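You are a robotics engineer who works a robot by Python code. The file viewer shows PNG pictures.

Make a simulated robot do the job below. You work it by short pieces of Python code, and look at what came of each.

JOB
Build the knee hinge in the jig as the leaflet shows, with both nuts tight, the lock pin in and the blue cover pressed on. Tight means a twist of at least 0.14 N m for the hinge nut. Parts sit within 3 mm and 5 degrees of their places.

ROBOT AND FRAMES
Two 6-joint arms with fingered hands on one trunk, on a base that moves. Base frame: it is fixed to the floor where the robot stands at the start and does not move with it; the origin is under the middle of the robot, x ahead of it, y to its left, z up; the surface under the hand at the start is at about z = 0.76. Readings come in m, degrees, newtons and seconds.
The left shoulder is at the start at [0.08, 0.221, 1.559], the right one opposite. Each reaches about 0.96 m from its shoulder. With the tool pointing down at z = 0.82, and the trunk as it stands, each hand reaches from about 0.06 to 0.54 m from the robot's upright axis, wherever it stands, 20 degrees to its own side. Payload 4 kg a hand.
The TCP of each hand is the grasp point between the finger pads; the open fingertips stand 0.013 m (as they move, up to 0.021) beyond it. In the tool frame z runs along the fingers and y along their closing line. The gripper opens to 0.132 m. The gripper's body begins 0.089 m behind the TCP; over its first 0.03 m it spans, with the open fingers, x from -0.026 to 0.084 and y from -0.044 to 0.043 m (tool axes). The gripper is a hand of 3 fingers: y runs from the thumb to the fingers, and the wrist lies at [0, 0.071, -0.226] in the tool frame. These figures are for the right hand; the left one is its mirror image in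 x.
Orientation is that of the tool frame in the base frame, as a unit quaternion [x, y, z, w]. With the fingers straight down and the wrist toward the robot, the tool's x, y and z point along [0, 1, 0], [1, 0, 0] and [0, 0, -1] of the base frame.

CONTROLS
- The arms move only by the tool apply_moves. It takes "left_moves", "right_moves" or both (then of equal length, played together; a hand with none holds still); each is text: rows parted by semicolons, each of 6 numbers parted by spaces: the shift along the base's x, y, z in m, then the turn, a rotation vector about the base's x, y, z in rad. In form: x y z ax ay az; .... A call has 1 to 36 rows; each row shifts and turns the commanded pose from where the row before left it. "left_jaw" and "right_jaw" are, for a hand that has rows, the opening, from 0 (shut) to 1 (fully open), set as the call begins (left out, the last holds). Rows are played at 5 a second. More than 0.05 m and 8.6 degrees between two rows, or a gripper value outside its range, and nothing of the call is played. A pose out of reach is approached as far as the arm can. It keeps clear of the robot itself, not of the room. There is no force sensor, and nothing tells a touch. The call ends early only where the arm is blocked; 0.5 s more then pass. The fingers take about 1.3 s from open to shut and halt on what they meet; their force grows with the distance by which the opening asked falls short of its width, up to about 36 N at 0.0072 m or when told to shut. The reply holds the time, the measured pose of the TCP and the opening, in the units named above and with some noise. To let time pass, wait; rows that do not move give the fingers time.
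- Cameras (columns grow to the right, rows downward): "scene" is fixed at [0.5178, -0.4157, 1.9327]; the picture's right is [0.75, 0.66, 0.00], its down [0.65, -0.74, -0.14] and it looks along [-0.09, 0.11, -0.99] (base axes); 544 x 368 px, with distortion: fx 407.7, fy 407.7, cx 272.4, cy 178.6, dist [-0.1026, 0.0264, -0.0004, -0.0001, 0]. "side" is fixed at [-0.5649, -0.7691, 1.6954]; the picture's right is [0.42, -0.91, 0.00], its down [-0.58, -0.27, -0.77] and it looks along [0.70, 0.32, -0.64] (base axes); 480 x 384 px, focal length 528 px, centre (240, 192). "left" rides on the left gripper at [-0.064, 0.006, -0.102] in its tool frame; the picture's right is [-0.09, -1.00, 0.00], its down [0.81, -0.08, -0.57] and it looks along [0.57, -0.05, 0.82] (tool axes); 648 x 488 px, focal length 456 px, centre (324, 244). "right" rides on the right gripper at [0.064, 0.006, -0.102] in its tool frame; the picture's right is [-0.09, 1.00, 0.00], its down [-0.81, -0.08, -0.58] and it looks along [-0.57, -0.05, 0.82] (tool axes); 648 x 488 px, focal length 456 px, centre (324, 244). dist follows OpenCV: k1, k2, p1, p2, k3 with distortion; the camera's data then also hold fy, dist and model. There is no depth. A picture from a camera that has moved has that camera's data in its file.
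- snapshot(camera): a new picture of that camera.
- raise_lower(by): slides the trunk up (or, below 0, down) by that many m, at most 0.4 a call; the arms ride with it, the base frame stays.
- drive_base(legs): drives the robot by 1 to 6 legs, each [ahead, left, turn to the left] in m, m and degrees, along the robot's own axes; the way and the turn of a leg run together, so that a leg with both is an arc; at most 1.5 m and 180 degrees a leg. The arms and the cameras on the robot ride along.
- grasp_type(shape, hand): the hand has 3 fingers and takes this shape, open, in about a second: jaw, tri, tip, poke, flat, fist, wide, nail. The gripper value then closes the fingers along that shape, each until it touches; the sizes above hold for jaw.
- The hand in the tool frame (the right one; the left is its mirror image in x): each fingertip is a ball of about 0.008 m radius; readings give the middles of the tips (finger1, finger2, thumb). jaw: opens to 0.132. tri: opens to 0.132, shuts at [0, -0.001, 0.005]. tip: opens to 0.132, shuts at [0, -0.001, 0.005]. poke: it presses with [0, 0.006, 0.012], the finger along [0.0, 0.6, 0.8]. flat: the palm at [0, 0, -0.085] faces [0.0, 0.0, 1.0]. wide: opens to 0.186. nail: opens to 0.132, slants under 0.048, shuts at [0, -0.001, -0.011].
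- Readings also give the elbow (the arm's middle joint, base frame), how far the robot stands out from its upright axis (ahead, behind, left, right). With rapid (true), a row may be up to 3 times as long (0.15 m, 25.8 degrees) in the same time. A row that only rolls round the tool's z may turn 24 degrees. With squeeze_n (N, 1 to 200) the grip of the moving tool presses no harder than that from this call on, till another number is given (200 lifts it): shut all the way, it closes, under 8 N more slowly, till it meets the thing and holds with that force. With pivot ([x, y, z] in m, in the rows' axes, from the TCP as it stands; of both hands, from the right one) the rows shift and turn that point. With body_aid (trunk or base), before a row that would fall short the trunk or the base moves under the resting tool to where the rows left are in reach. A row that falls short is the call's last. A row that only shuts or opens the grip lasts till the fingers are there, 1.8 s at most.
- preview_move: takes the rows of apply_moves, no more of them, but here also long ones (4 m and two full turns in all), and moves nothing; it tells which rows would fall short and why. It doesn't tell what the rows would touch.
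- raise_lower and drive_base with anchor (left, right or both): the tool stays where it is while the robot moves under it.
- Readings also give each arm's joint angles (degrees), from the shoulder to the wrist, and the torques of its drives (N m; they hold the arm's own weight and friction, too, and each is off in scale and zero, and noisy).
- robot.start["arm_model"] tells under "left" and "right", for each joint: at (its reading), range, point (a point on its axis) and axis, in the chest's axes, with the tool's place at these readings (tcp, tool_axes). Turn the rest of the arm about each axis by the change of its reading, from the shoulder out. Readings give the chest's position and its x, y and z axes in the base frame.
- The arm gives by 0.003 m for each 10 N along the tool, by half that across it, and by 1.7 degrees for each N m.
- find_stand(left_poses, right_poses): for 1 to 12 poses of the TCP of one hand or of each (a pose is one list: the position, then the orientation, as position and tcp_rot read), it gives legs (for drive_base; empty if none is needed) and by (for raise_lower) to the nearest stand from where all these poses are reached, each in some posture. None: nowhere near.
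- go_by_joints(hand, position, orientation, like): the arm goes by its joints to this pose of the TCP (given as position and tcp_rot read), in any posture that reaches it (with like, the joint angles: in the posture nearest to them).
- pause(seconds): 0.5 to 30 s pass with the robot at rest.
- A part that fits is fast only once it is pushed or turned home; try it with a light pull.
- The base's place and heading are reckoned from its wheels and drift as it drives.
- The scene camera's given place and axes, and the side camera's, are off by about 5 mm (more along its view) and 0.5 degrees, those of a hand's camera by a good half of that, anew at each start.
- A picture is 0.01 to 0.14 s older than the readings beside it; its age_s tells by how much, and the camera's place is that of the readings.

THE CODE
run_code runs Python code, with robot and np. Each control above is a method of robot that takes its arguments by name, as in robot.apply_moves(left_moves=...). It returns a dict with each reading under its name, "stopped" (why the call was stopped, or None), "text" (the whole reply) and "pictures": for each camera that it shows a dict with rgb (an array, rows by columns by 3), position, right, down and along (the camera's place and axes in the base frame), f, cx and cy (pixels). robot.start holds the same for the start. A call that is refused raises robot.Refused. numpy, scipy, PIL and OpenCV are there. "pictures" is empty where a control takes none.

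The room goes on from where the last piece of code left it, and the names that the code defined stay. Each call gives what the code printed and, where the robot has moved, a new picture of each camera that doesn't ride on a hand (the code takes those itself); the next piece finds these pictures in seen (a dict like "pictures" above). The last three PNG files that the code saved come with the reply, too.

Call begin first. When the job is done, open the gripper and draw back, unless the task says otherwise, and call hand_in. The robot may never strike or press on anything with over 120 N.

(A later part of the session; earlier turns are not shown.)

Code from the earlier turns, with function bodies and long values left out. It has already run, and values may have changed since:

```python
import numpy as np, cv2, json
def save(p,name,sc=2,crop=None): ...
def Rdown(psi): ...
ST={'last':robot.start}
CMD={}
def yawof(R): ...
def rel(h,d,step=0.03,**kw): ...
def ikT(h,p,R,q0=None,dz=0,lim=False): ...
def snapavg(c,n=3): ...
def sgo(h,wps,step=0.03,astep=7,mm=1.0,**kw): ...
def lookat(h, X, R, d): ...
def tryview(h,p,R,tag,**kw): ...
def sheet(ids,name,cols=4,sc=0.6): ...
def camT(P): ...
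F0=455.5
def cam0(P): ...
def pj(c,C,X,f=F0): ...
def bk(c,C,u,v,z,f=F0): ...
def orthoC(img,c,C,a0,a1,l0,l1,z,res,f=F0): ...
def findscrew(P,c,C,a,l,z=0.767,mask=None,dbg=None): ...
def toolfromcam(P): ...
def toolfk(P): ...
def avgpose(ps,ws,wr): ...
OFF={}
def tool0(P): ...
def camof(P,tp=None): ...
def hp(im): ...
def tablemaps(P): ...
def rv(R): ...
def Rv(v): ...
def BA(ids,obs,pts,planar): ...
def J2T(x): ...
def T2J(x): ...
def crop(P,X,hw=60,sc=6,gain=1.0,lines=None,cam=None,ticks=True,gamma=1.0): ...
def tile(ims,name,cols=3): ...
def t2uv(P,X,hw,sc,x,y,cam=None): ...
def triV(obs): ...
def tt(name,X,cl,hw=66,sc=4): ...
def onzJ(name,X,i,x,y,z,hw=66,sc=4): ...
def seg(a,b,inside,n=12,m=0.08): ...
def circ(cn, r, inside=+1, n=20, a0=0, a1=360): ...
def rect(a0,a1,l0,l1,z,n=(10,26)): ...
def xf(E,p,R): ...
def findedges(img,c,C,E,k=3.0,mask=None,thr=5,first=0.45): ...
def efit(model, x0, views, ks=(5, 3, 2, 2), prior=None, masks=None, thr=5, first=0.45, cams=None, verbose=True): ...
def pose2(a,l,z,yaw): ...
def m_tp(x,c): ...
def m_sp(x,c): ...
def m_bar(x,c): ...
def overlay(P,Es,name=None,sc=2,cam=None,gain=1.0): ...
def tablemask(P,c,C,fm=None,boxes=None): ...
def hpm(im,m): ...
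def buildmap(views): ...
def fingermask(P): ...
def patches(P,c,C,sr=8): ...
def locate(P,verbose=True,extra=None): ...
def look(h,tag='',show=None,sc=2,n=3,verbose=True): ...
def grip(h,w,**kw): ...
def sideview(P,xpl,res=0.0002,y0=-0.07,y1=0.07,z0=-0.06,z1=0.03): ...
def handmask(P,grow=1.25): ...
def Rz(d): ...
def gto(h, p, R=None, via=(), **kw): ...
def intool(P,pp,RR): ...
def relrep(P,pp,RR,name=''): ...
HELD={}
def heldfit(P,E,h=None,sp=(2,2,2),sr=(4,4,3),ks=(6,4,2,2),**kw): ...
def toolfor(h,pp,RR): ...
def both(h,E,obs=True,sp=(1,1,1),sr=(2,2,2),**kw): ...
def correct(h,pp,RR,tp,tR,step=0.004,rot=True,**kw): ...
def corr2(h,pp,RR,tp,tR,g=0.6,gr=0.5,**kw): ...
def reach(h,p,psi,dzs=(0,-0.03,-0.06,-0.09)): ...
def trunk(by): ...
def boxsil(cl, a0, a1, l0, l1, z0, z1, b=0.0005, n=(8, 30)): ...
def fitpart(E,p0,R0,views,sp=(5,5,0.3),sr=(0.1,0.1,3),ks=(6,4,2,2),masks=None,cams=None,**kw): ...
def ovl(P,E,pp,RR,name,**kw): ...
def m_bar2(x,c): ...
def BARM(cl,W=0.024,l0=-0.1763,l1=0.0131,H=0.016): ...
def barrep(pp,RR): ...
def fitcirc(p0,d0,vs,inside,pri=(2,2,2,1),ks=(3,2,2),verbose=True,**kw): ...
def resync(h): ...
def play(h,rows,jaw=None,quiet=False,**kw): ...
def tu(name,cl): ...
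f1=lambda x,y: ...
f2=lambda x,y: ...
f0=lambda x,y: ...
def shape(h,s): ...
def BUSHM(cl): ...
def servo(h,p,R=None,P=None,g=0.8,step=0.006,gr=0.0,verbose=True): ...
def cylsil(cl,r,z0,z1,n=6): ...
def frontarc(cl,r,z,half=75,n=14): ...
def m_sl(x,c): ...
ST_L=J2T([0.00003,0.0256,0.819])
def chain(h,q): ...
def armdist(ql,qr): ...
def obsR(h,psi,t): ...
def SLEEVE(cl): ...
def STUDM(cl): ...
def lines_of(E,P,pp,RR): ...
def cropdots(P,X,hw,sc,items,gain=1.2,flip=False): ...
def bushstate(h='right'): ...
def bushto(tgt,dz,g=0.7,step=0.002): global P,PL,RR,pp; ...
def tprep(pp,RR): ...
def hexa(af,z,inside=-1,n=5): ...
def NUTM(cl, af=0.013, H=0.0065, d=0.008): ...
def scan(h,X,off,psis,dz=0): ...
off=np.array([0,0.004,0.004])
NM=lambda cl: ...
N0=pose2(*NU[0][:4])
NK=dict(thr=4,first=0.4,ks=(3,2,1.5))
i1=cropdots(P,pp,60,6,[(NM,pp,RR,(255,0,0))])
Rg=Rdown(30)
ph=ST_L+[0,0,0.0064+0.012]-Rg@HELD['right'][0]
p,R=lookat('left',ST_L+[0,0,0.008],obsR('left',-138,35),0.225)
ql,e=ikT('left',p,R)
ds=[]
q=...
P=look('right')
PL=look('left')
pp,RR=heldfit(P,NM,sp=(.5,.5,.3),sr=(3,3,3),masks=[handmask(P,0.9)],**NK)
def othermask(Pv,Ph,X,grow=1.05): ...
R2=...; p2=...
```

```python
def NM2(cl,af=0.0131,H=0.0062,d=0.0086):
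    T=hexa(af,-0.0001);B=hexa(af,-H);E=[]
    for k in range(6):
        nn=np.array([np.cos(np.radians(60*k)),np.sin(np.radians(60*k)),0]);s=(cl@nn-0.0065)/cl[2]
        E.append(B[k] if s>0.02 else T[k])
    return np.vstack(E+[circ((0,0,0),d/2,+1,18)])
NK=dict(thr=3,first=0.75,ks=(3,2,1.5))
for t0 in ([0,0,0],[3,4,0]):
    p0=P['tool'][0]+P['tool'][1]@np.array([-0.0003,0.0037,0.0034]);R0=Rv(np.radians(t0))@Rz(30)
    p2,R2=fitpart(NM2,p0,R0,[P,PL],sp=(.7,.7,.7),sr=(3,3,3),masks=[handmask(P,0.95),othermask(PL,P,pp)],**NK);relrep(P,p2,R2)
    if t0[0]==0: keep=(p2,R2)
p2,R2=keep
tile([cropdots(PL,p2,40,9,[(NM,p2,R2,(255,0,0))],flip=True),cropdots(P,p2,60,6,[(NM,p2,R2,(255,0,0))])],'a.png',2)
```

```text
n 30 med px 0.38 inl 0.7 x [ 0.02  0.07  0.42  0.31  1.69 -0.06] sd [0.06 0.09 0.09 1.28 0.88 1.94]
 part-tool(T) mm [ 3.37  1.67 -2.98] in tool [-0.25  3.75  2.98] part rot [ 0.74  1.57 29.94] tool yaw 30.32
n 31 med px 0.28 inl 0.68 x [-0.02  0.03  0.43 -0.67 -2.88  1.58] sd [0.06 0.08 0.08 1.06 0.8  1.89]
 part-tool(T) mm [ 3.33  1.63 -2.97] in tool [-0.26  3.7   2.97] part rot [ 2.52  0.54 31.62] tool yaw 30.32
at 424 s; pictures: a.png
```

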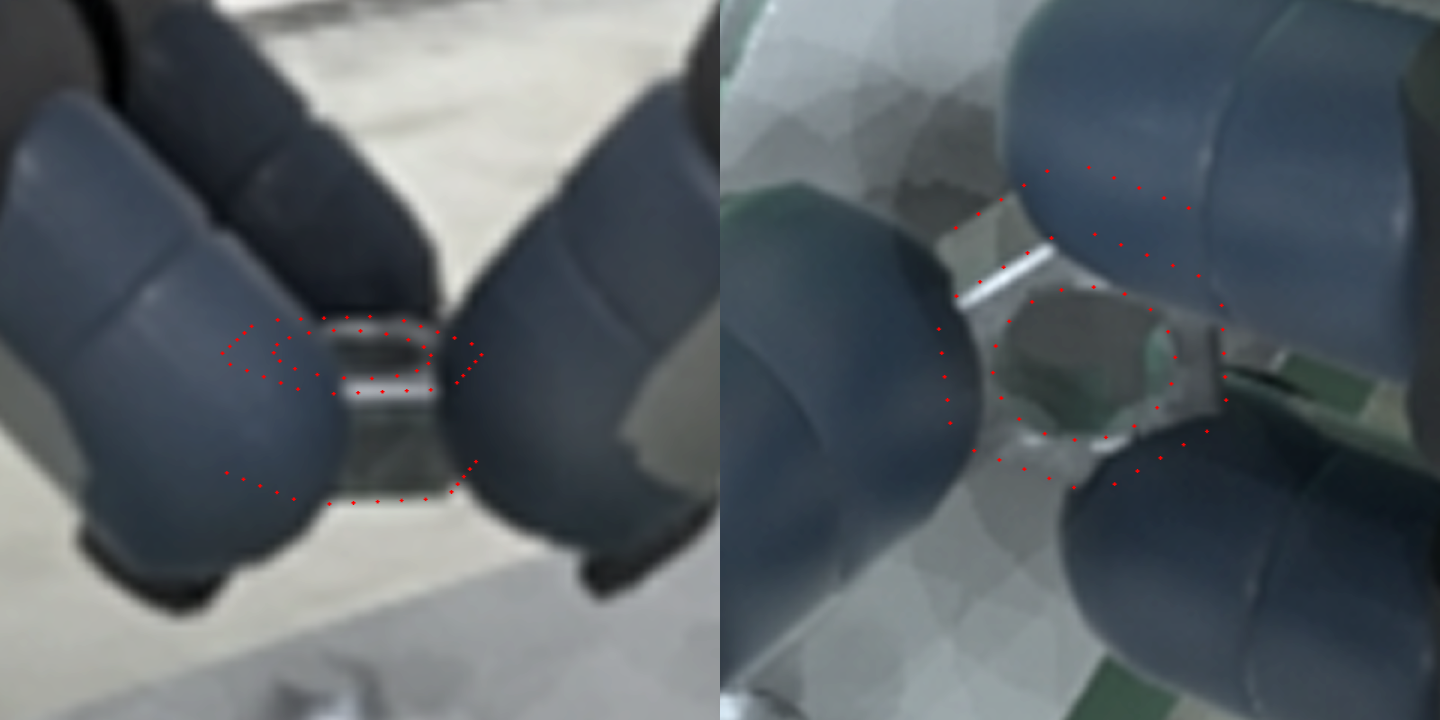

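```python
NOFF=np.array([-0.0003,0.0037,0.003])
HELD['right']=(NOFF.copy(),Rdown(30).T@Rz(30))
def spin_wps(X,psi0,psi1,dz=0.0,off=None,cor=None,da=5):
    off=NOFF if off is None else off
    n=max(1,int(np.ceil(abs(psi1-psi0)/da)));w=[]
    for s in np.linspace(0,1,n+1)[1:]:
        psi=psi0+(psi1-psi0)*s;R=Rdown(psi);p=X+[0,0,dz*s]-R@off
        if cor is None: w.append((p-OFF['right'],R))
        else:
            c=cor(psi);w.append((p-c[:3],Rv(-c[3:])@R))
    return w
Xh=ST_L+[0,0,0.0064+0.008]
sgo('right',spin_wps(Xh,30,192,da=7),astep=8,quiet=True)
DRY=[];ps=192
for psi in range(180,-121,-30):
    sgo('right',spin_wps(Xh,ps,psi),quiet=True);ps=psi
    P=look('right',verbose=False,n=2);e=np.r_[P['tool'][0]-P['cmd'][0],rv(P['tool'][1]@P['cmd'][1].T)];DRY.append((psi,e))
    print(psi,(e[:3]*1e3).round(2),np.degrees(e[3:]).round(2),P['nloc'],P['q'].round(0),P['w'])
save(P['rgb'],'a.png',1.5)
```

```text
180 [1.95 3.1  3.  ] [ 0.05 -0.33  0.04] 254 [ -48.   -0.    0.   73.  -38.  -50. -113.] 0.0035
150 [1.36 2.81 2.92] [-0.15  0.1   0.12] 425 [-50.   5.   0.  67. -42. -70. -86.] 0.0033
120 [1.37 2.1  2.49] [-0.04  0.03  0.29] 410 [-50.  11.   0.  60. -37. -87. -63.] 0.0033
90 [1.12 2.38 1.63] [-0.06 -0.07  0.23] 326 [-47.  17.   0.  51. -26. -98. -40.] 0.0033
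60 [0.9  2.54 2.62] [-0.37 -0.04  0.22] 368 [ -44.   21.    0.   45.  -11. -105.  -16.] 0.0033
30 [1.5  2.72 2.49] [ 0.   -0.04 -0.01] 289 [ -39.   21.    0.   44.    6. -105.    9.] 0.0033
0 [0.77 2.25 2.33] [-0.24  0.2   0.07] 171 [ -35.   19.    0.   49.   22. -101.   33.] 0.0033
-30 [0.89 2.14 2.1 ] [-0.18  0.24  0.  ] 153 [-32.  13.   0.  56.  35. -91.  56.] 0.0033
-60 [1.09 2.7  2.57] [-0.24  0.1   0.24] 29 [-31.   7.   0.  65.  41. -76.  79.] 0.0033
-90 [1.47 2.66 2.59] [ 0.25  0.08 -0.04] 1 [-32.   1.   0.  72.  41. -56. 104.] 0.0033
-120 [1.38 2.92 2.27] [0.04 0.28 0.02] 68 [-37.  -2.   0.  75.  24. -38. 142.] 0.0033
at 448 s; pictures: scene, side, a.png
```

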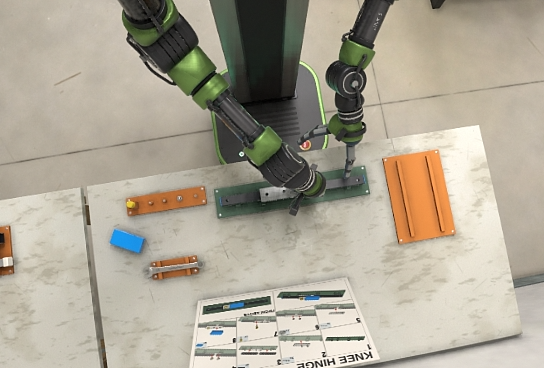

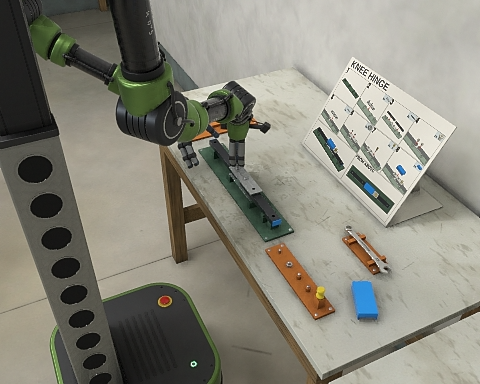

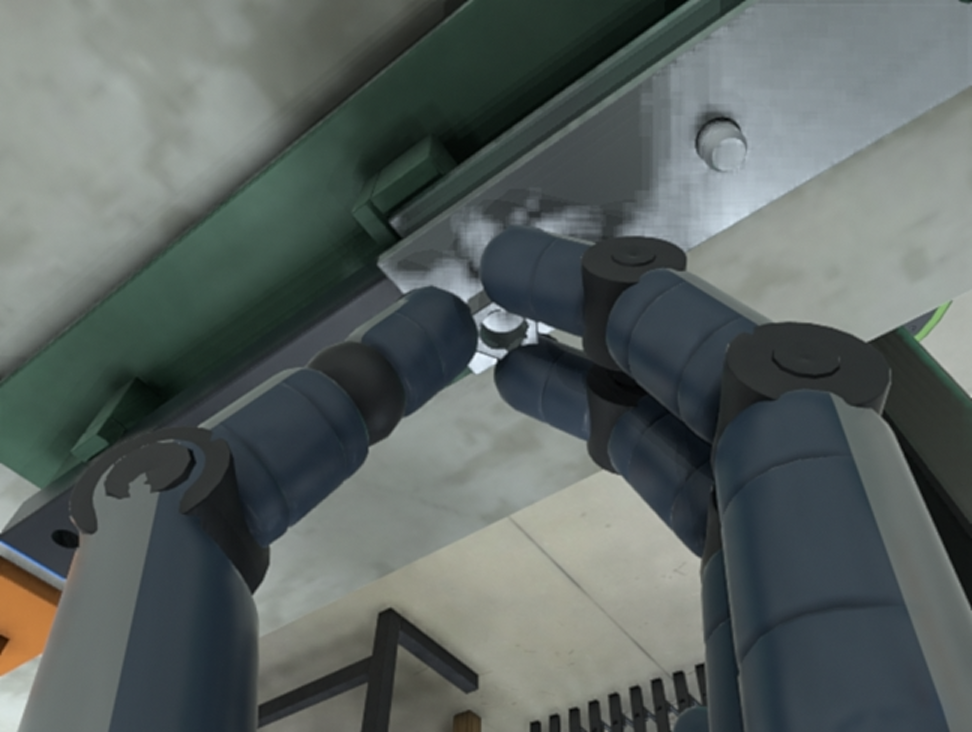

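```python
OFF['right']=np.mean([e[:3] for _,e in DRY],0);print(OFF['right'])
sgo('right',spin_wps(Xh,-120,186,da=7),astep=8,quiet=True);sgo('right',spin_wps(Xh,186,180,dz=-0.004),quiet=True)
def nutstate(X,show=None,fit=True):
    P=look('right',verbose=False);p,R=P['tool'];a,b=HELD['right']
    pp,RR=p+R@a,R@b
    if fit: pp,RR=fitpart(NM2,pp,RR,[P],sp=(.3,.3,.5),sr=(.5,.5,4),masks=[handmask(P,0.95)],verbose=False,**NK)
    print('  psi',round(yawof(R),1),'hand-predicted nut-stud',((p+R@a-X)*1e3).round(2),'fit',((pp-X)*1e3).round(2),'yaw in hand',round(np.degrees(rv(RR@(R@b).T))[2],1),'true-cmd',((p-P['cmd'][0])*1e3).round(2),'w',P['w'],'tq',ST['last']['right_joint torques'][4:])
    if show is not None:
        PL=look('left',verbose=False);show+=[cropdots(PL,X,36,6,[],flip=True,gain=1.4),cropdots(P,pp,54,4,[(NM2,pp,RR,(255,0,0))])]
    return P,pp,RR
ims=[]
P,pp,RR=nutstate(ST_L)
for dz,g in ((0.0085,0.8),(0.0068,0.5),(0.0058,0.4),(0.0048,0.3)):
    p,R=P['tool'];d=ST_L+[0,0,dz]-(p+R@NOFF);rel('right',d*[g,g,1],step=0.001,quiet=True);P,pp,RR=nutstate(ST_L,ims)
tile(ims[0::2]+ims[1::2],'a.png',len(ims)//2)
```

```text
[0.0013 0.0026 0.0025]
  psi 179.9 hand-predicted nut-stud [-0.37  0.43 10.28] fit [-0.82  0.21 10.03] yaw in hand -0.0 true-cmd [0.88 2.98 2.34] w 0.0033 tq [-0.2, 0.04, 0.01]
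  psi 179.9 hand-predicted nut-stud [-0.05  0.08  8.9 ] fit [-0.52 -0.13  8.65] yaw in hand 0.1 true-cmd [0.9  2.97 2.74] w 0.0033 tq [-0.2, 0.17, 0.06]
  psi 179.9 hand-predicted nut-stud [ 0.31 -0.14  7.02] fit [-0.06 -0.31  6.67] yaw in hand 0.3 true-cmd [1.24 2.79 2.95] w 0.0033 tq [-0.21, 0.02, 0.04]
  psi 180.0 hand-predicted nut-stud [ 0.27 -0.25  4.97] fit [-0.21 -0.44  4.74] yaw in hand 0.4 true-cmd [1.32 2.62 2.12] w 0.0033 tq [-0.31, 0.04, -0.04]
  psi 179.9 hand-predicted nut-stud [ 0.26 -0.24  5.08] fit [-0.22 -0.42  4.71] yaw in hand 0.8 true-cmd [1.39 2.56 2.39] w 0.0033 tq [-0.32, 0.13, -0.01]
at 461 s; pictures: scene, side, a.png
```

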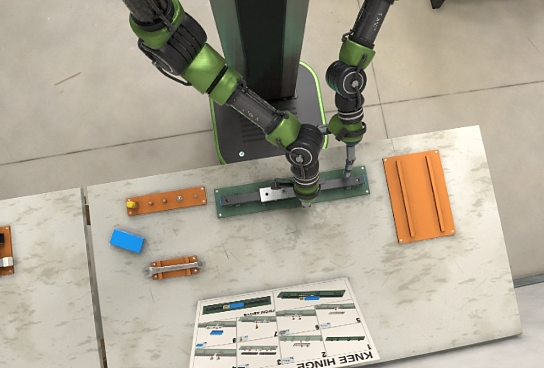

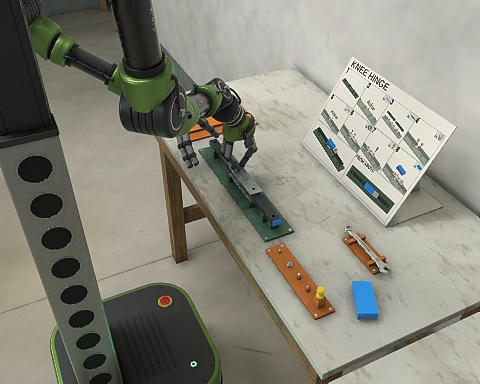

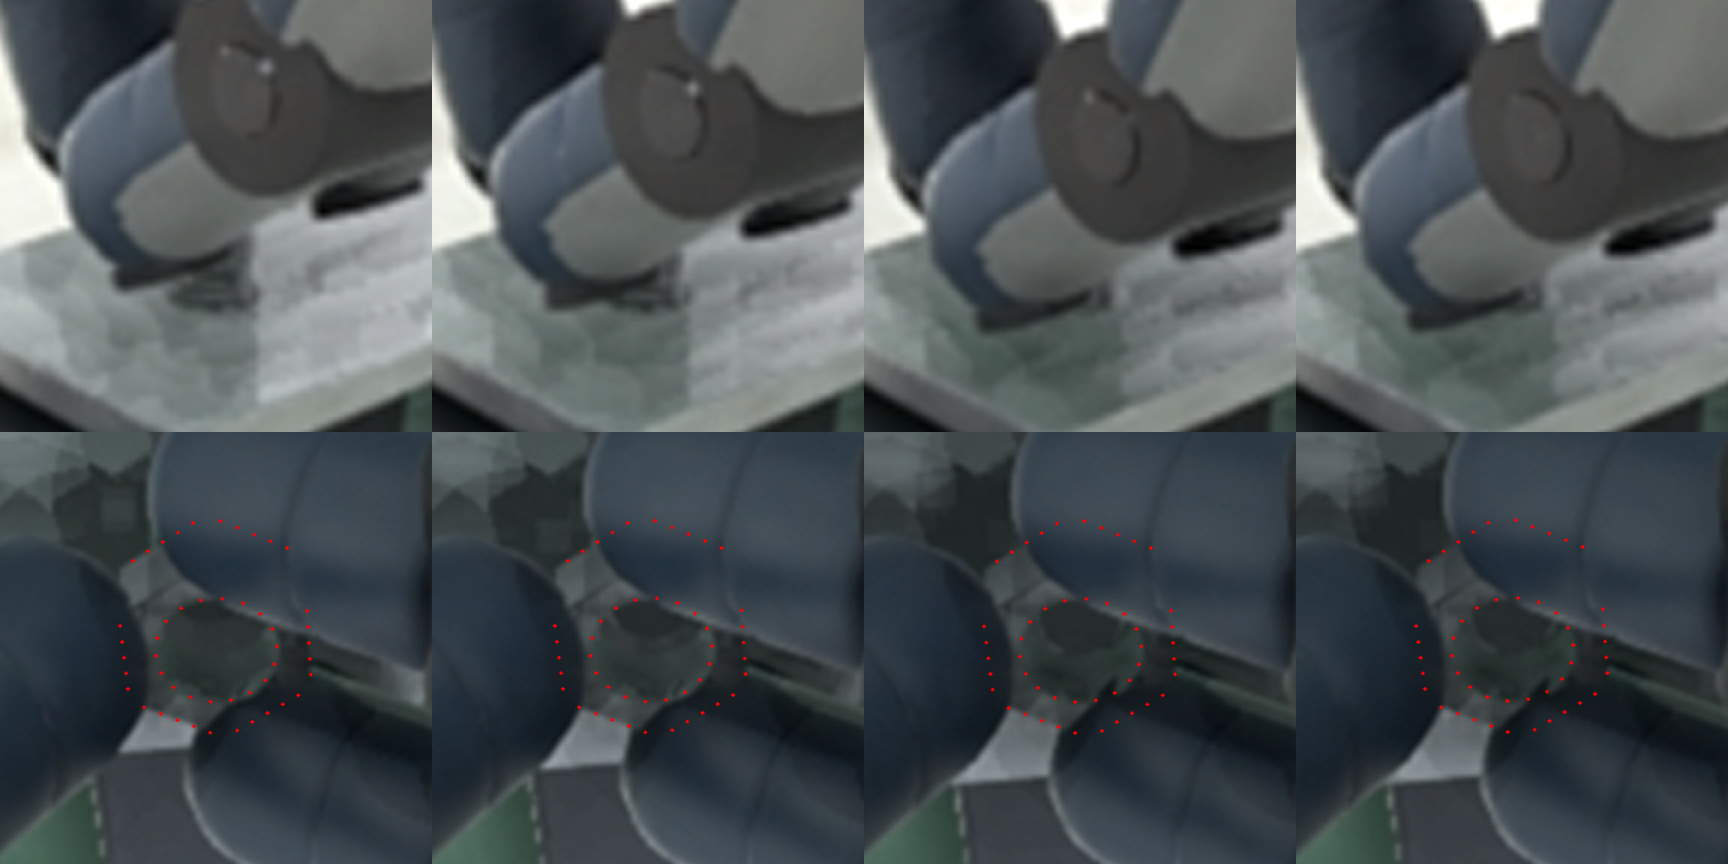

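```python
NOFF=np.array([-0.0004,0.0040,0.0032]);HELD['right']=(NOFF.copy(),HELD['right'][1])
ims=[]
rel('right',(0,0.0003,-0.0007),quiet=True);P,pp,RR=nutstate(ST_L,ims)
zc=CMD['right'][0][2]+OFF['right'][2]-NOFF[2];X=np.array([ST_L[0],ST_L[1],zc]);print(zc)
ps=180
for psi in (150,90,30):
    sgo('right',spin_wps(X,ps,psi),quiet=True);ps=psi;P,pp,RR=nutstate(ST_L,ims)
tile(ims[0::2]+ims[1::2],'a.png',len(ims)//2)
```

```text
psi 179.9 hand-predicted nut-stud [-0.25  0.13  4.42] fit [-0.18 -0.11  4.24] yaw in hand -0.0 true-cmd [1.18 2.53 2.64] w 0.0033 tq [0.25, 0.36, 0.2]
0.8232411784576001
  psi 149.8 hand-predicted nut-stud [-0.23  0.33  4.17] fit [-0.16  0.07  4.11] yaw in hand 0.9 true-cmd [1.01 2.89 2.39] w 0.0035 tq [0.26, 0.29, 0.22]
  psi 89.8 hand-predicted nut-stud [-0.09  0.49  3.93] fit [-0.15 -0.13  3.96] yaw in hand 1.0 true-cmd [1.15 3.07 2.15] w 0.0035 tq [0.28, -0.18, 0.04]
  psi 29.8 hand-predicted nut-stud [0.13 0.27 3.71] fit [-0.33  0.01  4.09] yaw in hand 1.4 true-cmd [1.38 2.88 1.94] w 0.0021 tq [0.67, 0.16, -0.15]
at 470 s; pictures: scene, side, a.png
```

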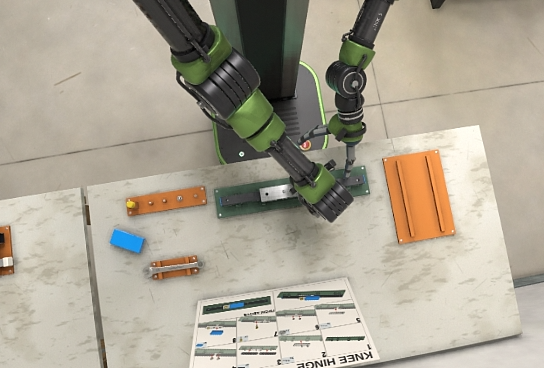

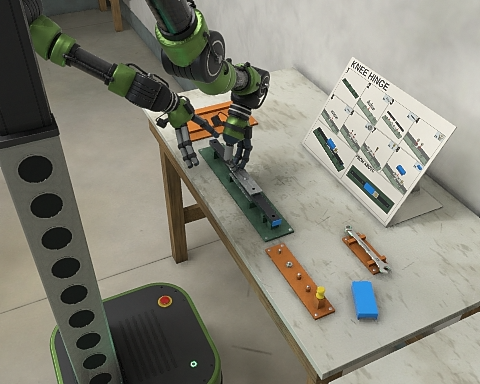

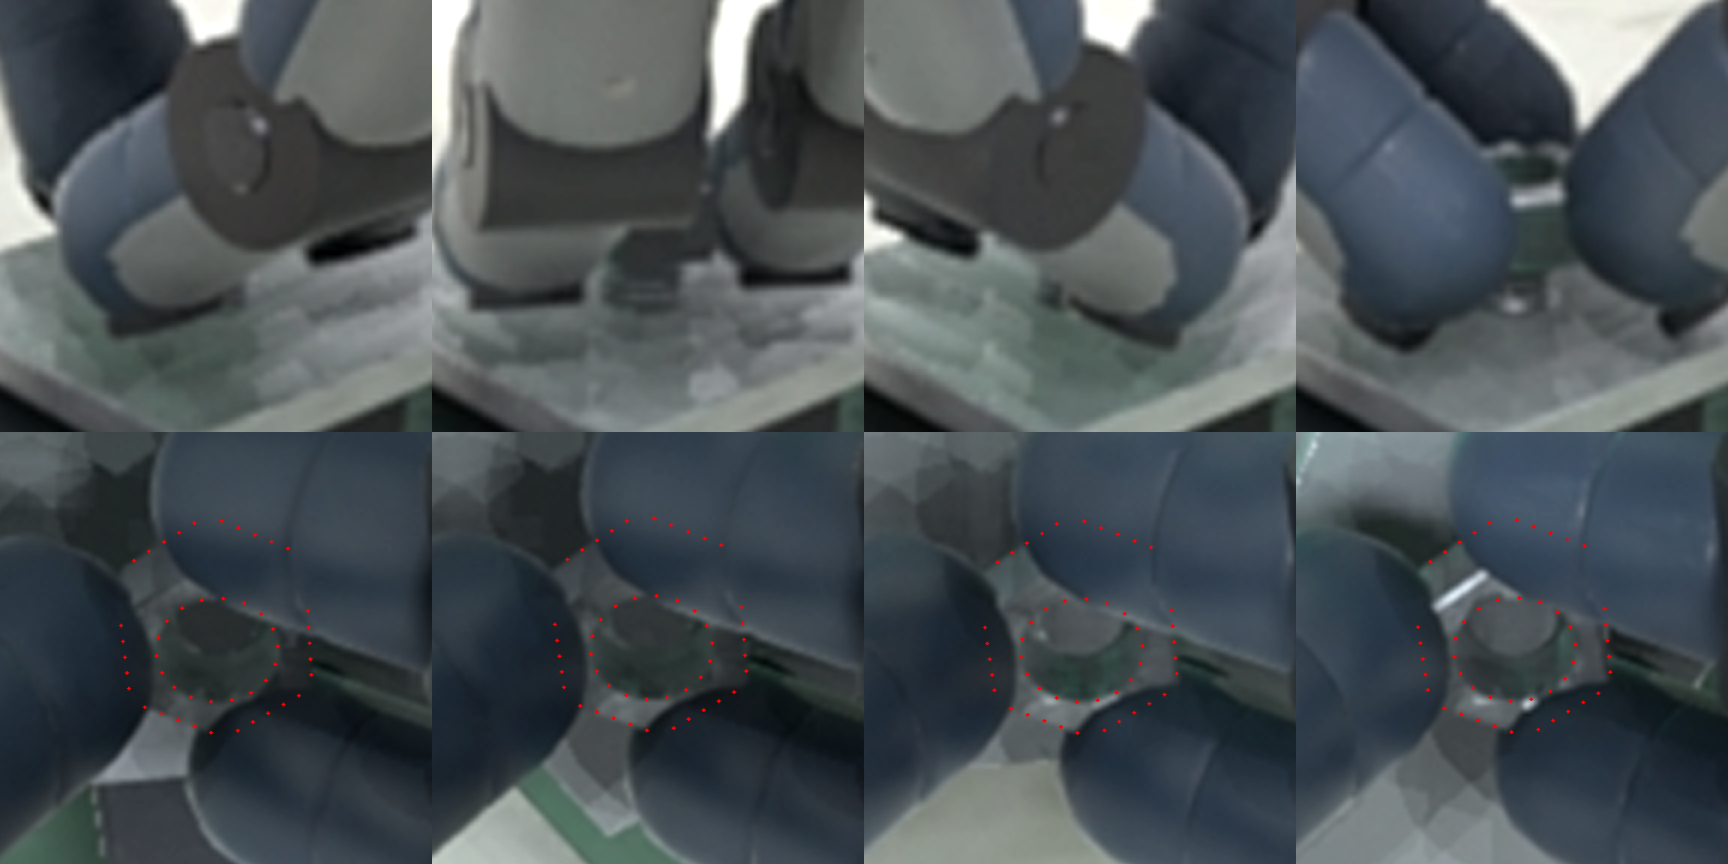

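```python
ims=[]
for psi in (-30,-120):
    sgo('right',spin_wps(X,ps,psi),quiet=True);ps=psi;P,pp,RR=nutstate(ST_L,ims)
grip('right',0.018,n=5)
rel('right',(0,0,0.022),step=0.005,quiet=True)
Xh=X+[0,0,0.022]
sgo('right',spin_wps(Xh,-120,30,da=7),astep=8,quiet=True)
P=look('right');PL=look('left')
def nutfit(X,z0,yaw0,P,PL,scan=True):
    best=None;ms=[handmask(P,1.05),othermask(PL,P,X)]
    for y in (np.arange(0,60,10) if scan else [yaw0]):
        for dz in ((-0.001,0,0.001) if scan else (0,)):
            p0=np.array([X[0],X[1],z0+dz]);sc=0
            p2,R2=fitpart(NM2,p0,Rz(y),[P,PL],sp=(.3,.3,1),sr=(.5,.5,8),masks=ms,verbose=False,**NK)
            for Q,m in zip((P,PL),ms):
                c,C=camof(Q);E=xf(NM2(R2.T@(c-p2)),p2,R2);ok,q,n=findedges(Q['rgb'],c,C,E,1.5,m,3,0.75)
                sc+=np.exp(-(((pj(c,C,E[:,:3])-q)*n).sum(1)[ok]/0.4)**2).sum()
            if best is None or sc>best[0]: best=(sc,p2,R2)
    sc,p2,R2=best;yaw=np.degrees(np.arctan2(R2[1,0],R2[0,0]))
    print('nut top',(T2J(p2)*1e3).round(2),'yaw',round(yaw%60,1),'score',round(sc,1));return p2,R2,yaw%60
p2,R2,ny=nutfit(ST_L,0.8225,0,P,PL)
tile([cropdots(PL,ST_L,36,10,[(NM,p2,R2,(255,0,0))],flip=True,gain=1.2),cropdots(P,p2,45,8,[(NM,p2,R2,(255,0,0))])],'a.png',2)
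tile(ims[0::2]+ims[1::2],'b.png',len(ims)//2)
```

```text
psi -30.2 hand-predicted nut-stud [-0.69  0.51  4.26] fit [-0.26  0.19  4.24] yaw in hand 4.3 true-cmd [0.58 3.11 2.47] w 0.0017 tq [0.86, 0.16, -0.21]
  psi -120.2 hand-predicted nut-stud [0.04 0.66 4.08] fit [-0.23  0.05  3.85] yaw in hand -2.0 true-cmd [1.29 3.2  2.32] w 0.0029 tq [0.83, 0.35, 0.14]
r t=479.1 p=[0.5603 0.1171 0.8267] yaw=-120.0 z=[ 0.002  0.004 -1.   ] err_mm=[2.  2.6 2.7] err_deg=[ 0.2 -0.1  0. ] w=0.0173 q=[-37  -1   0  73  25 -36 141] ch=1.574 stop=None
  tips [[0.0123, 0.0171, 0.0054], [-0.0122, 0.0164, 0.0051], [0.0004, -0.0179, 0.0037]]
#258 right n=360 e=0.05 d=[-0.19  0.69 -0.43 -0.05  0.01 -0.02] tool=[553.42 113.33 848.35] true-cmd=[1.15 3.73 2.37] [-0.36  0.18 -0.02]
#259 left n=54 e=0.10 d=[-0.44 -1.1   0.39 -0.04  0.02 -0.  ] tool=[487.64 182.72 860.1 ] true-cmd=[ 1.25 -1.89  2.36] [ 0.03  0.25 -0.06]
nut top [ -0.22  25.53 822.44] yaw 6.0 score 48.7
at 485 s; pictures: scene, side, a.png, b.png
```

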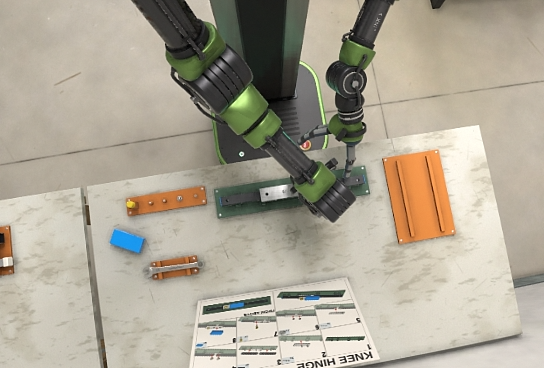

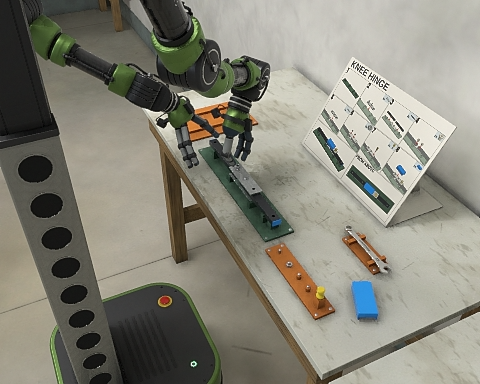

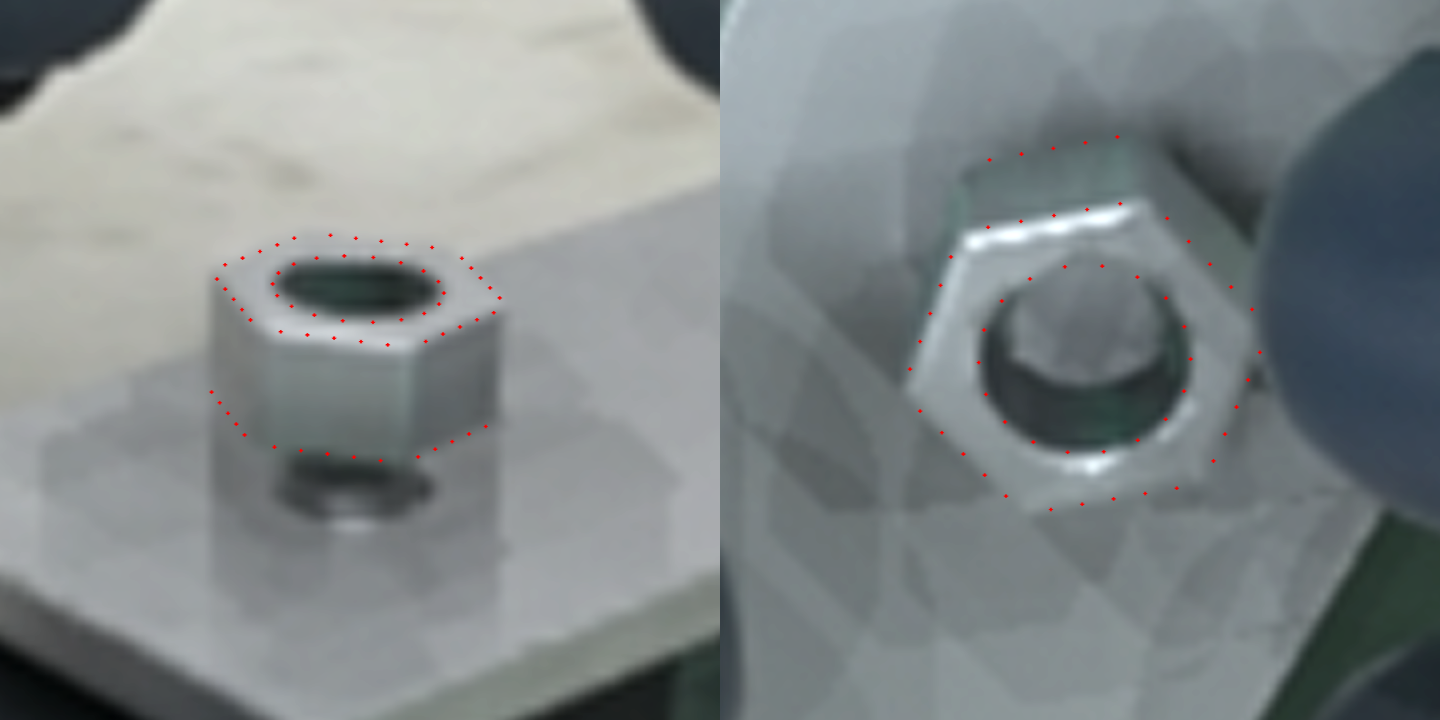

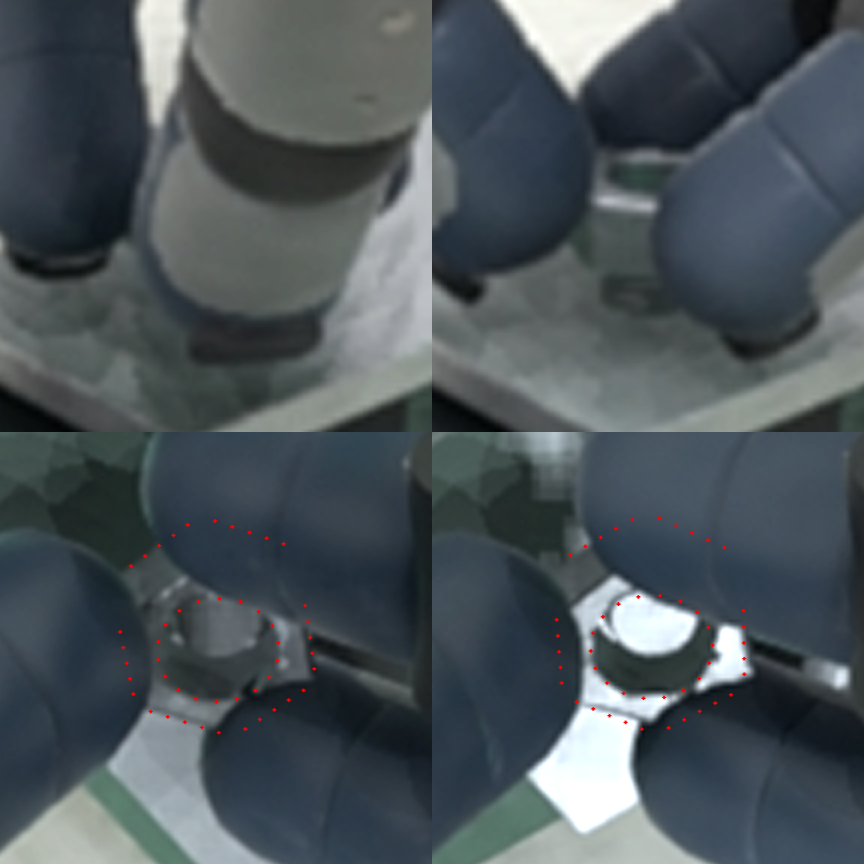

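```python
import inspect
P=look('right');PL=look('left')
save(P,'r.png',1.5);save(PL,'l.png',1.5)
tile([crop(P,ST_L,60,5,1.2),crop(PL,ST_L,60,5,1.4)],'c.png',2)
```

```text
#260 right n=363 e=0.06 d=[-0.18  0.69 -0.43 -0.05  0.01 -0.02] tool=[553.43 113.33 848.36] true-cmd=[1.16 3.73 2.37] [-0.36  0.18 -0.02]
#261 left n=54 e=0.10 d=[-0.45 -1.1   0.36 -0.04  0.02 -0.  ] tool=[487.62 182.72 860.08] true-cmd=[ 1.23 -1.89  2.34] [ 0.03  0.25 -0.06]
at 485 s; pictures: r.png, l.png, c.png
```

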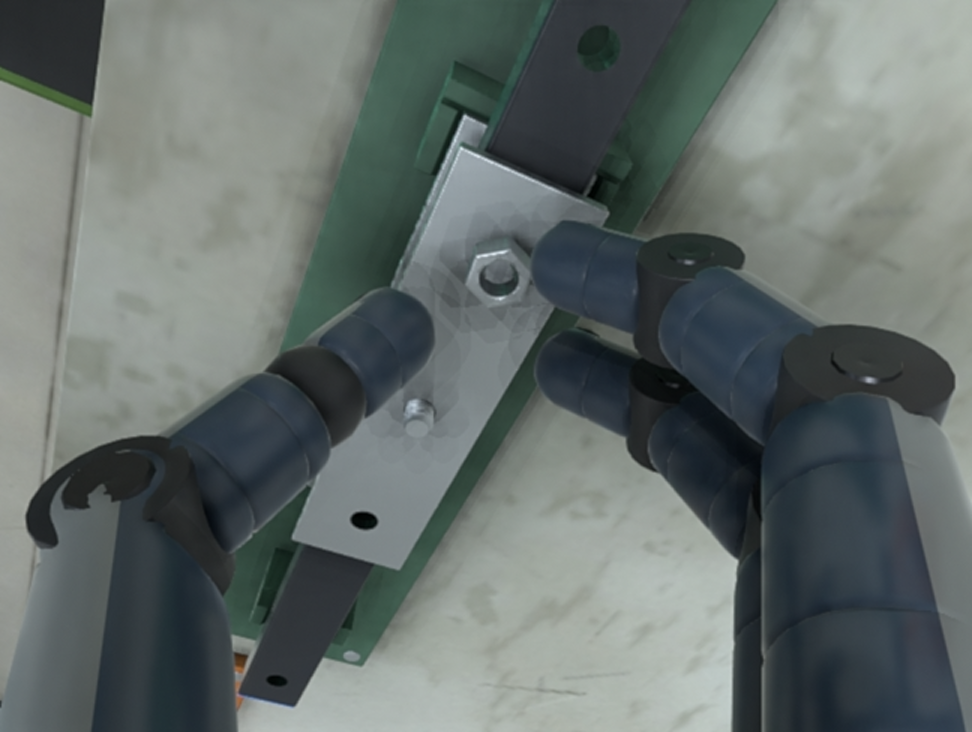

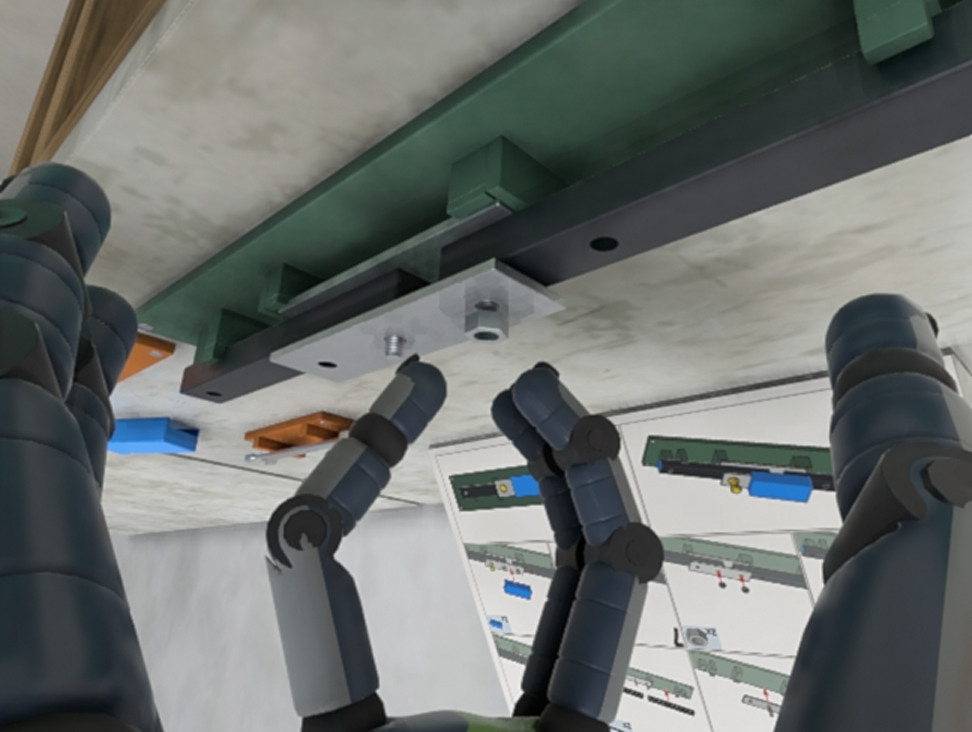

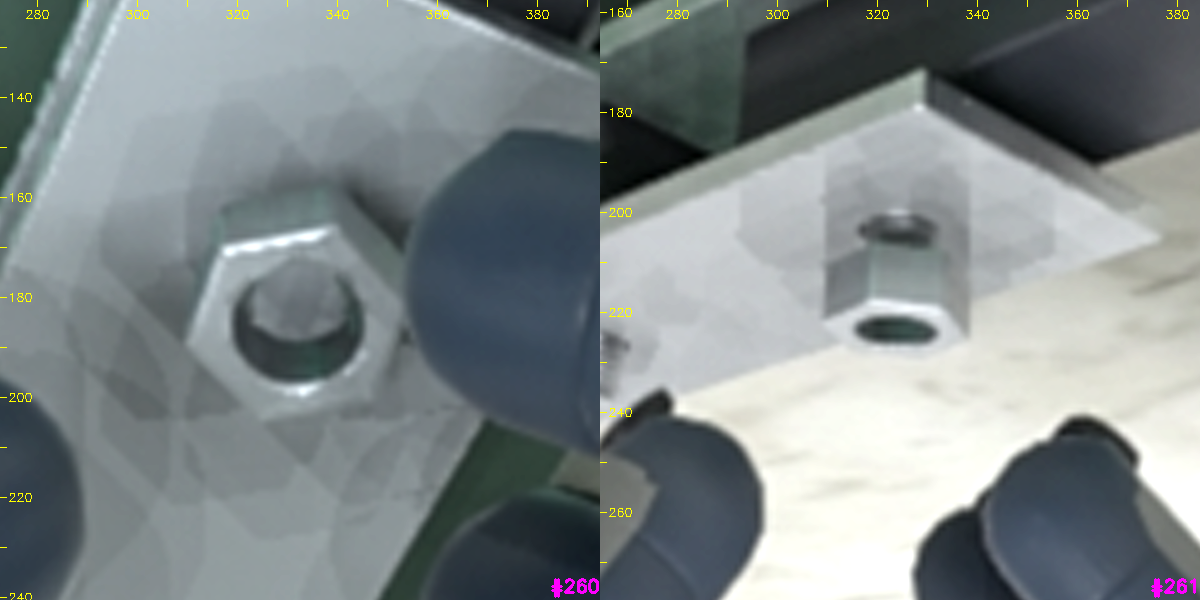

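```python
def cur_psi(): return PSI['r']
PSI={'r':30.0}
def spin(X,psi1,dz=0.0,da=5,astep=8,**kw):
    r=sgo('right',spin_wps(np.array(X),PSI['r'],psi1,dz,da=da),astep=astep,quiet=True,**kw);PSI['r']=psi1;return r
def at(X,step=0.01):
    R=Rdown(PSI['r']);return gto('right',np.array(X)-R@NOFF,R,step=step,quiet=True)
def stroke(S,yaw,zg,sq=5,span=300,top=186,op=0.018,zh=0.840,verbose=True):
    psi0=yaw+60*np.floor((top+5-yaw)/60)
    Xh=np.r_[S[:2],zh];Xg=np.r_[S[:2],zg]
    spin(Xh,psi0);at(Xg+[0,0,0.003]);P=look('right',verbose=False)
    e=P['tool'][0]+P['tool'][1]@NOFF-(Xg+[0,0,0.003]);print('above err',(e*1e3).round(2))
    at(Xg,0.003);P=look('right',verbose=False);print('down err',((P['tool'][0]+P['tool'][1]@NOFF-Xg)*1e3).round(2))
    grip('right',0,n=6,squeeze_n=sq)
    P=look('right',verbose=False);print('gripped err',((P['tool'][0]+P['tool'][1]@NOFF-Xg)*1e3).round(2),'w',P['w'])
    r=spin(Xg,psi0-span)
    P=look('right',verbose=False);print('end err',((P['tool'][0]+P['tool'][1]@NOFF-Xg)*1e3).round(2),'w',P['w'],'psi',round(yawof(P['tool'][1]),1),'cmd',psi0-span,r['stopped'])
    PL=look('left',verbose=False)
    ims=[crop(P,Xg,60,5,1.2),np.ascontiguousarray(crop(PL,Xg,50,6,1.4,ticks=False)[::-1,::-1])]
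    grip('right',op,n=4);at(Xh)
    return ims
def nutcheck(S,z0,psi=None,zh=0.845):
    if psi is not None: spin(np.r_[S[:2],zh],psi)
    P=look('right',verbose=False);PL=look('left',verbose=False)
    p2,R2,y=nutfit(S,z0,0,P,PL)
    return p2,y,[cropdots(P,p2,50,6,[(NM2,p2,R2,(255,0,0))]),cropdots(PL,p2,30,10,[(NM2,p2,R2,(255,0,0))],gain=1.4,flip=True)]
ims=stroke(ST_L,6.0,0.8230)
p2,y,im2=nutcheck(ST_L,0.8214,psi=-60)
tile(ims+im2,'c.png',2)
```

```text
above err [-0.34  0.97 -0.24]
down err [-0.13  0.96 -0.02]
r t=495.7 p=[0.56   0.1151 0.8264] yaw=-173.9 z=[-0.003 -0.001 -1.   ] err_mm=[0.1 3.8 2.7] err_deg=[-0.1  0.1  0.1] w=0.0002 q=[ -47    0    0   71  -36  -45 -119] ch=1.575 stop=None
  tips [[0.0122, 0.01, 0.0062], [-0.0128, 0.0081, 0.0063], [0.0001, -0.0088, 0.0052]]
gripped err [-0.16  0.96 -0.08] w 0.0002
end err [-0.16  0.77 -0.47] w 0.0002 psi -114.0 cmd -114.0 None
r t=510.5 p=[0.5589 0.1171 0.8276] yaw=-113.9 z=[-0.004 -0.003 -1.   ] err_mm=[1.  2.3 3.9] err_deg=[-0.1  0.2  0.1] w=0.0190 q=[-36  -1   0  72  30 -40 132] ch=1.574 stop=None
  tips [[0.0123, 0.0177, 0.0056], [-0.0125, 0.0173, 0.0058], [0.0001, -0.0179, 0.0043]]
nut top [  0.3   25.38 821.38] yaw 8.6 score 37.7
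at 514 s; pictures: scene, side, c.png
```

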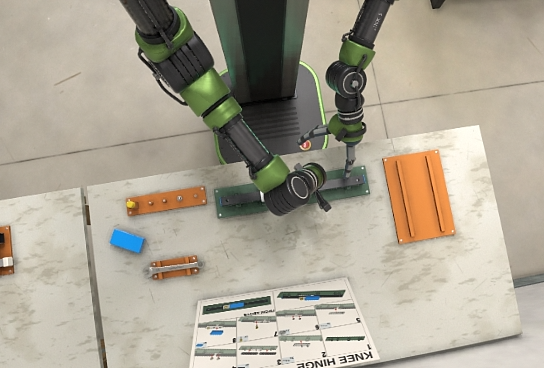

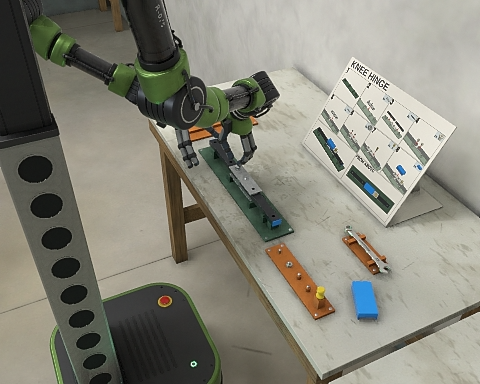

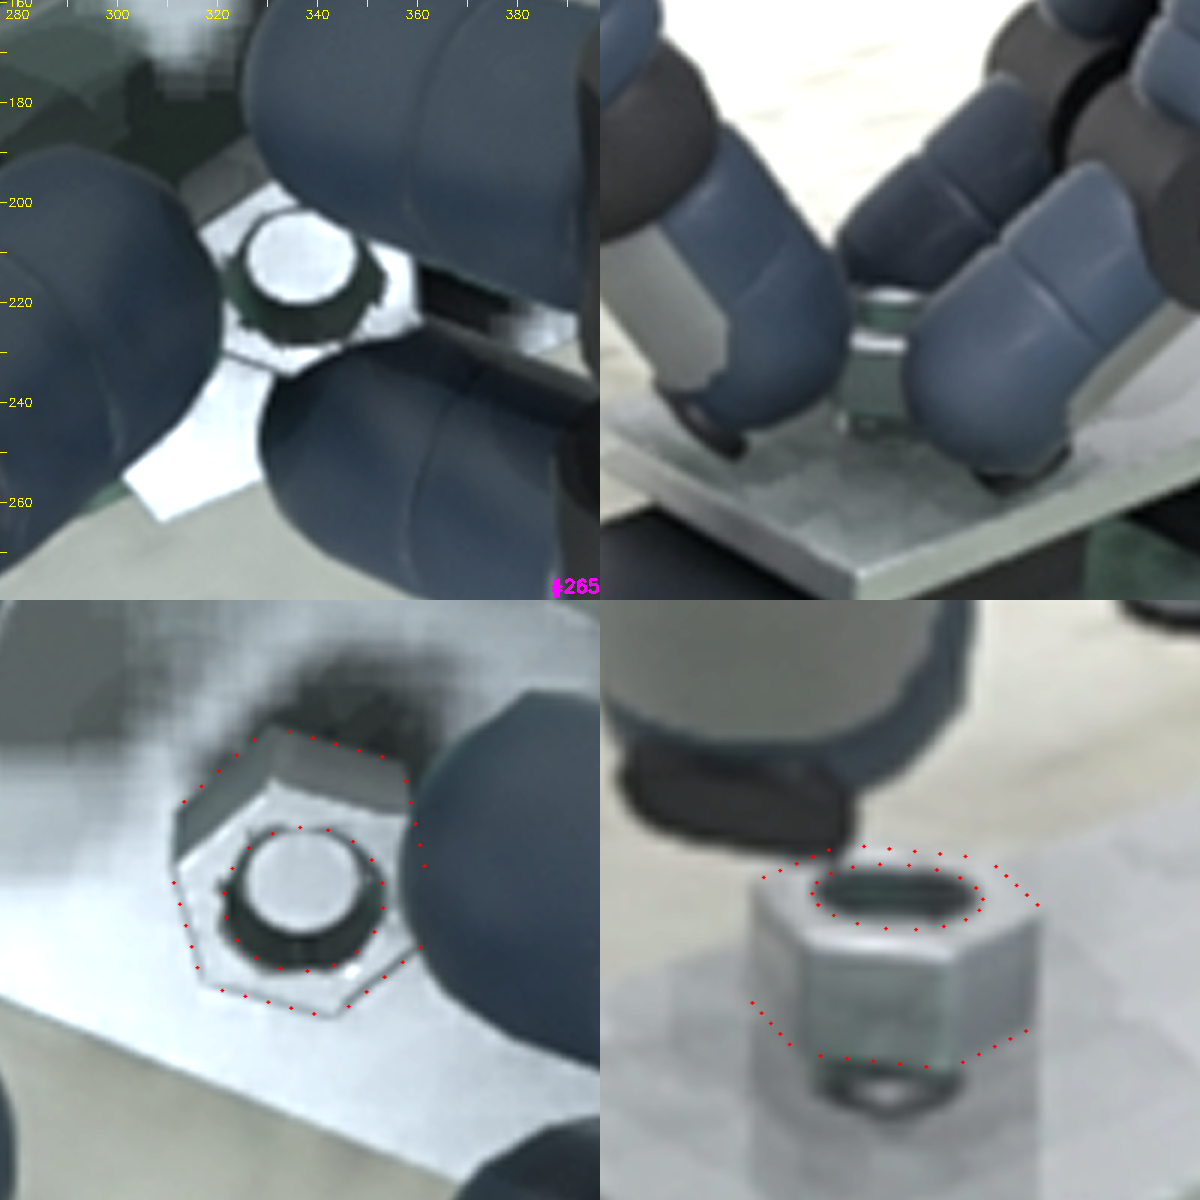

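```python
OFF['right']=np.array([0.0012,0.0033,0.0023])
out=[]
for k in range(2):
    ims=stroke(ST_L,y,0.8230)
    p2,y,im2=nutcheck(ST_L,p2[2]-0.001,psi=-60)
    out+=[ims[1]]+im2
tile(out,'c.png',3)
```

```text
above err [-0.54 -0.54  0.27]
down err [-0.27 -0.44  0.07]
r t=529.4 p=[0.5602 0.1137 0.8265] yaw=-171.3 z=[ 0.  0. -1.] err_mm=[0.2 2.9 2.6] err_deg=[-0.  -0.   0.1] w=0.0014 q=[ -46    0    0   72  -35  -43 -122] ch=1.574 stop=None
  tips [[0.0127, 0.0099, 0.0051], [-0.012, 0.0088, 0.0065], [0.0, -0.0108, 0.0043]]
gripped err [-0.18 -0.26 -0.16] w 0.0014
end err [-0.64 -0.06  0.41] w 0.001 psi -111.2 cmd -111.40380362284932 None
r t=544.4 p=[0.5595 0.1176 0.8258] yaw=-111.1 z=[-0.006 -0.001 -1.   ] err_mm=[1.7 3.5 1.9] err_deg=[-0.1  0.3  0.3] w=0.0169 q=[-35   0   0  72  33 -42 128] ch=1.574 stop=None
  tips [[0.0115, 0.017, 0.0049], [-0.0116, 0.0166, 0.0061], [-0.0002, -0.0177, 0.0033]]
nut top [ -0.12  25.43 820.29] yaw 11.4 score 38.3
above err [-0.34 -0.55  0.51]
down err [-0.93 -0.07 -0.18]
r t=560.2 p=[0.559  0.1097 0.8265] yaw=131.5 z=[-0.005 -0.004 -1.   ] err_mm=[0.6 2.4 2.6] err_deg=[-0.2  0.3  0.1] w=0.0017 q=[-50  10   0  59 -40 -80 -70] ch=1.574 stop=None
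  tips [[0.0116, 0.0063, 0.0047], [-0.0117, 0.0099, 0.0045], [-0.0001, -0.0097, 0.0042]]
gripped err [-0.55 -0.15 -0.12] w 0.0017
NOT PLAYED right worst margin (np.float64(-61.7), 'row', 59, 'of', 60, 'j', 6, array([-45.,  -0.,   0.,  71., -33., -41., 234.])) end [-45.  -0.   0.  71. -33. -41. 234.]

Traceback (most recent call last):
  File "code96", line 5, in <module>
    ims=stroke(ST_L,y,0.8230)
  File "code95", line 16, in stroke
    r=spin(Xg,psi0-span)
  File "code95", line 5, in spin
    r=sgo('right',spin_wps(np.array(X),PSI['r'],psi1,dz,da=da),astep=astep,quiet=True,**kw);PSI['r']=psi1;return r
  File "code12", line 16, in sgo
    print('NOT PLAYED',f.getvalue());raise RuntimeError('limit')
                                     ^^^^^^^^^^^^^^^^^^^^^^^^^^^
RuntimeError: limit
at 560 s; pictures: scene, side
```

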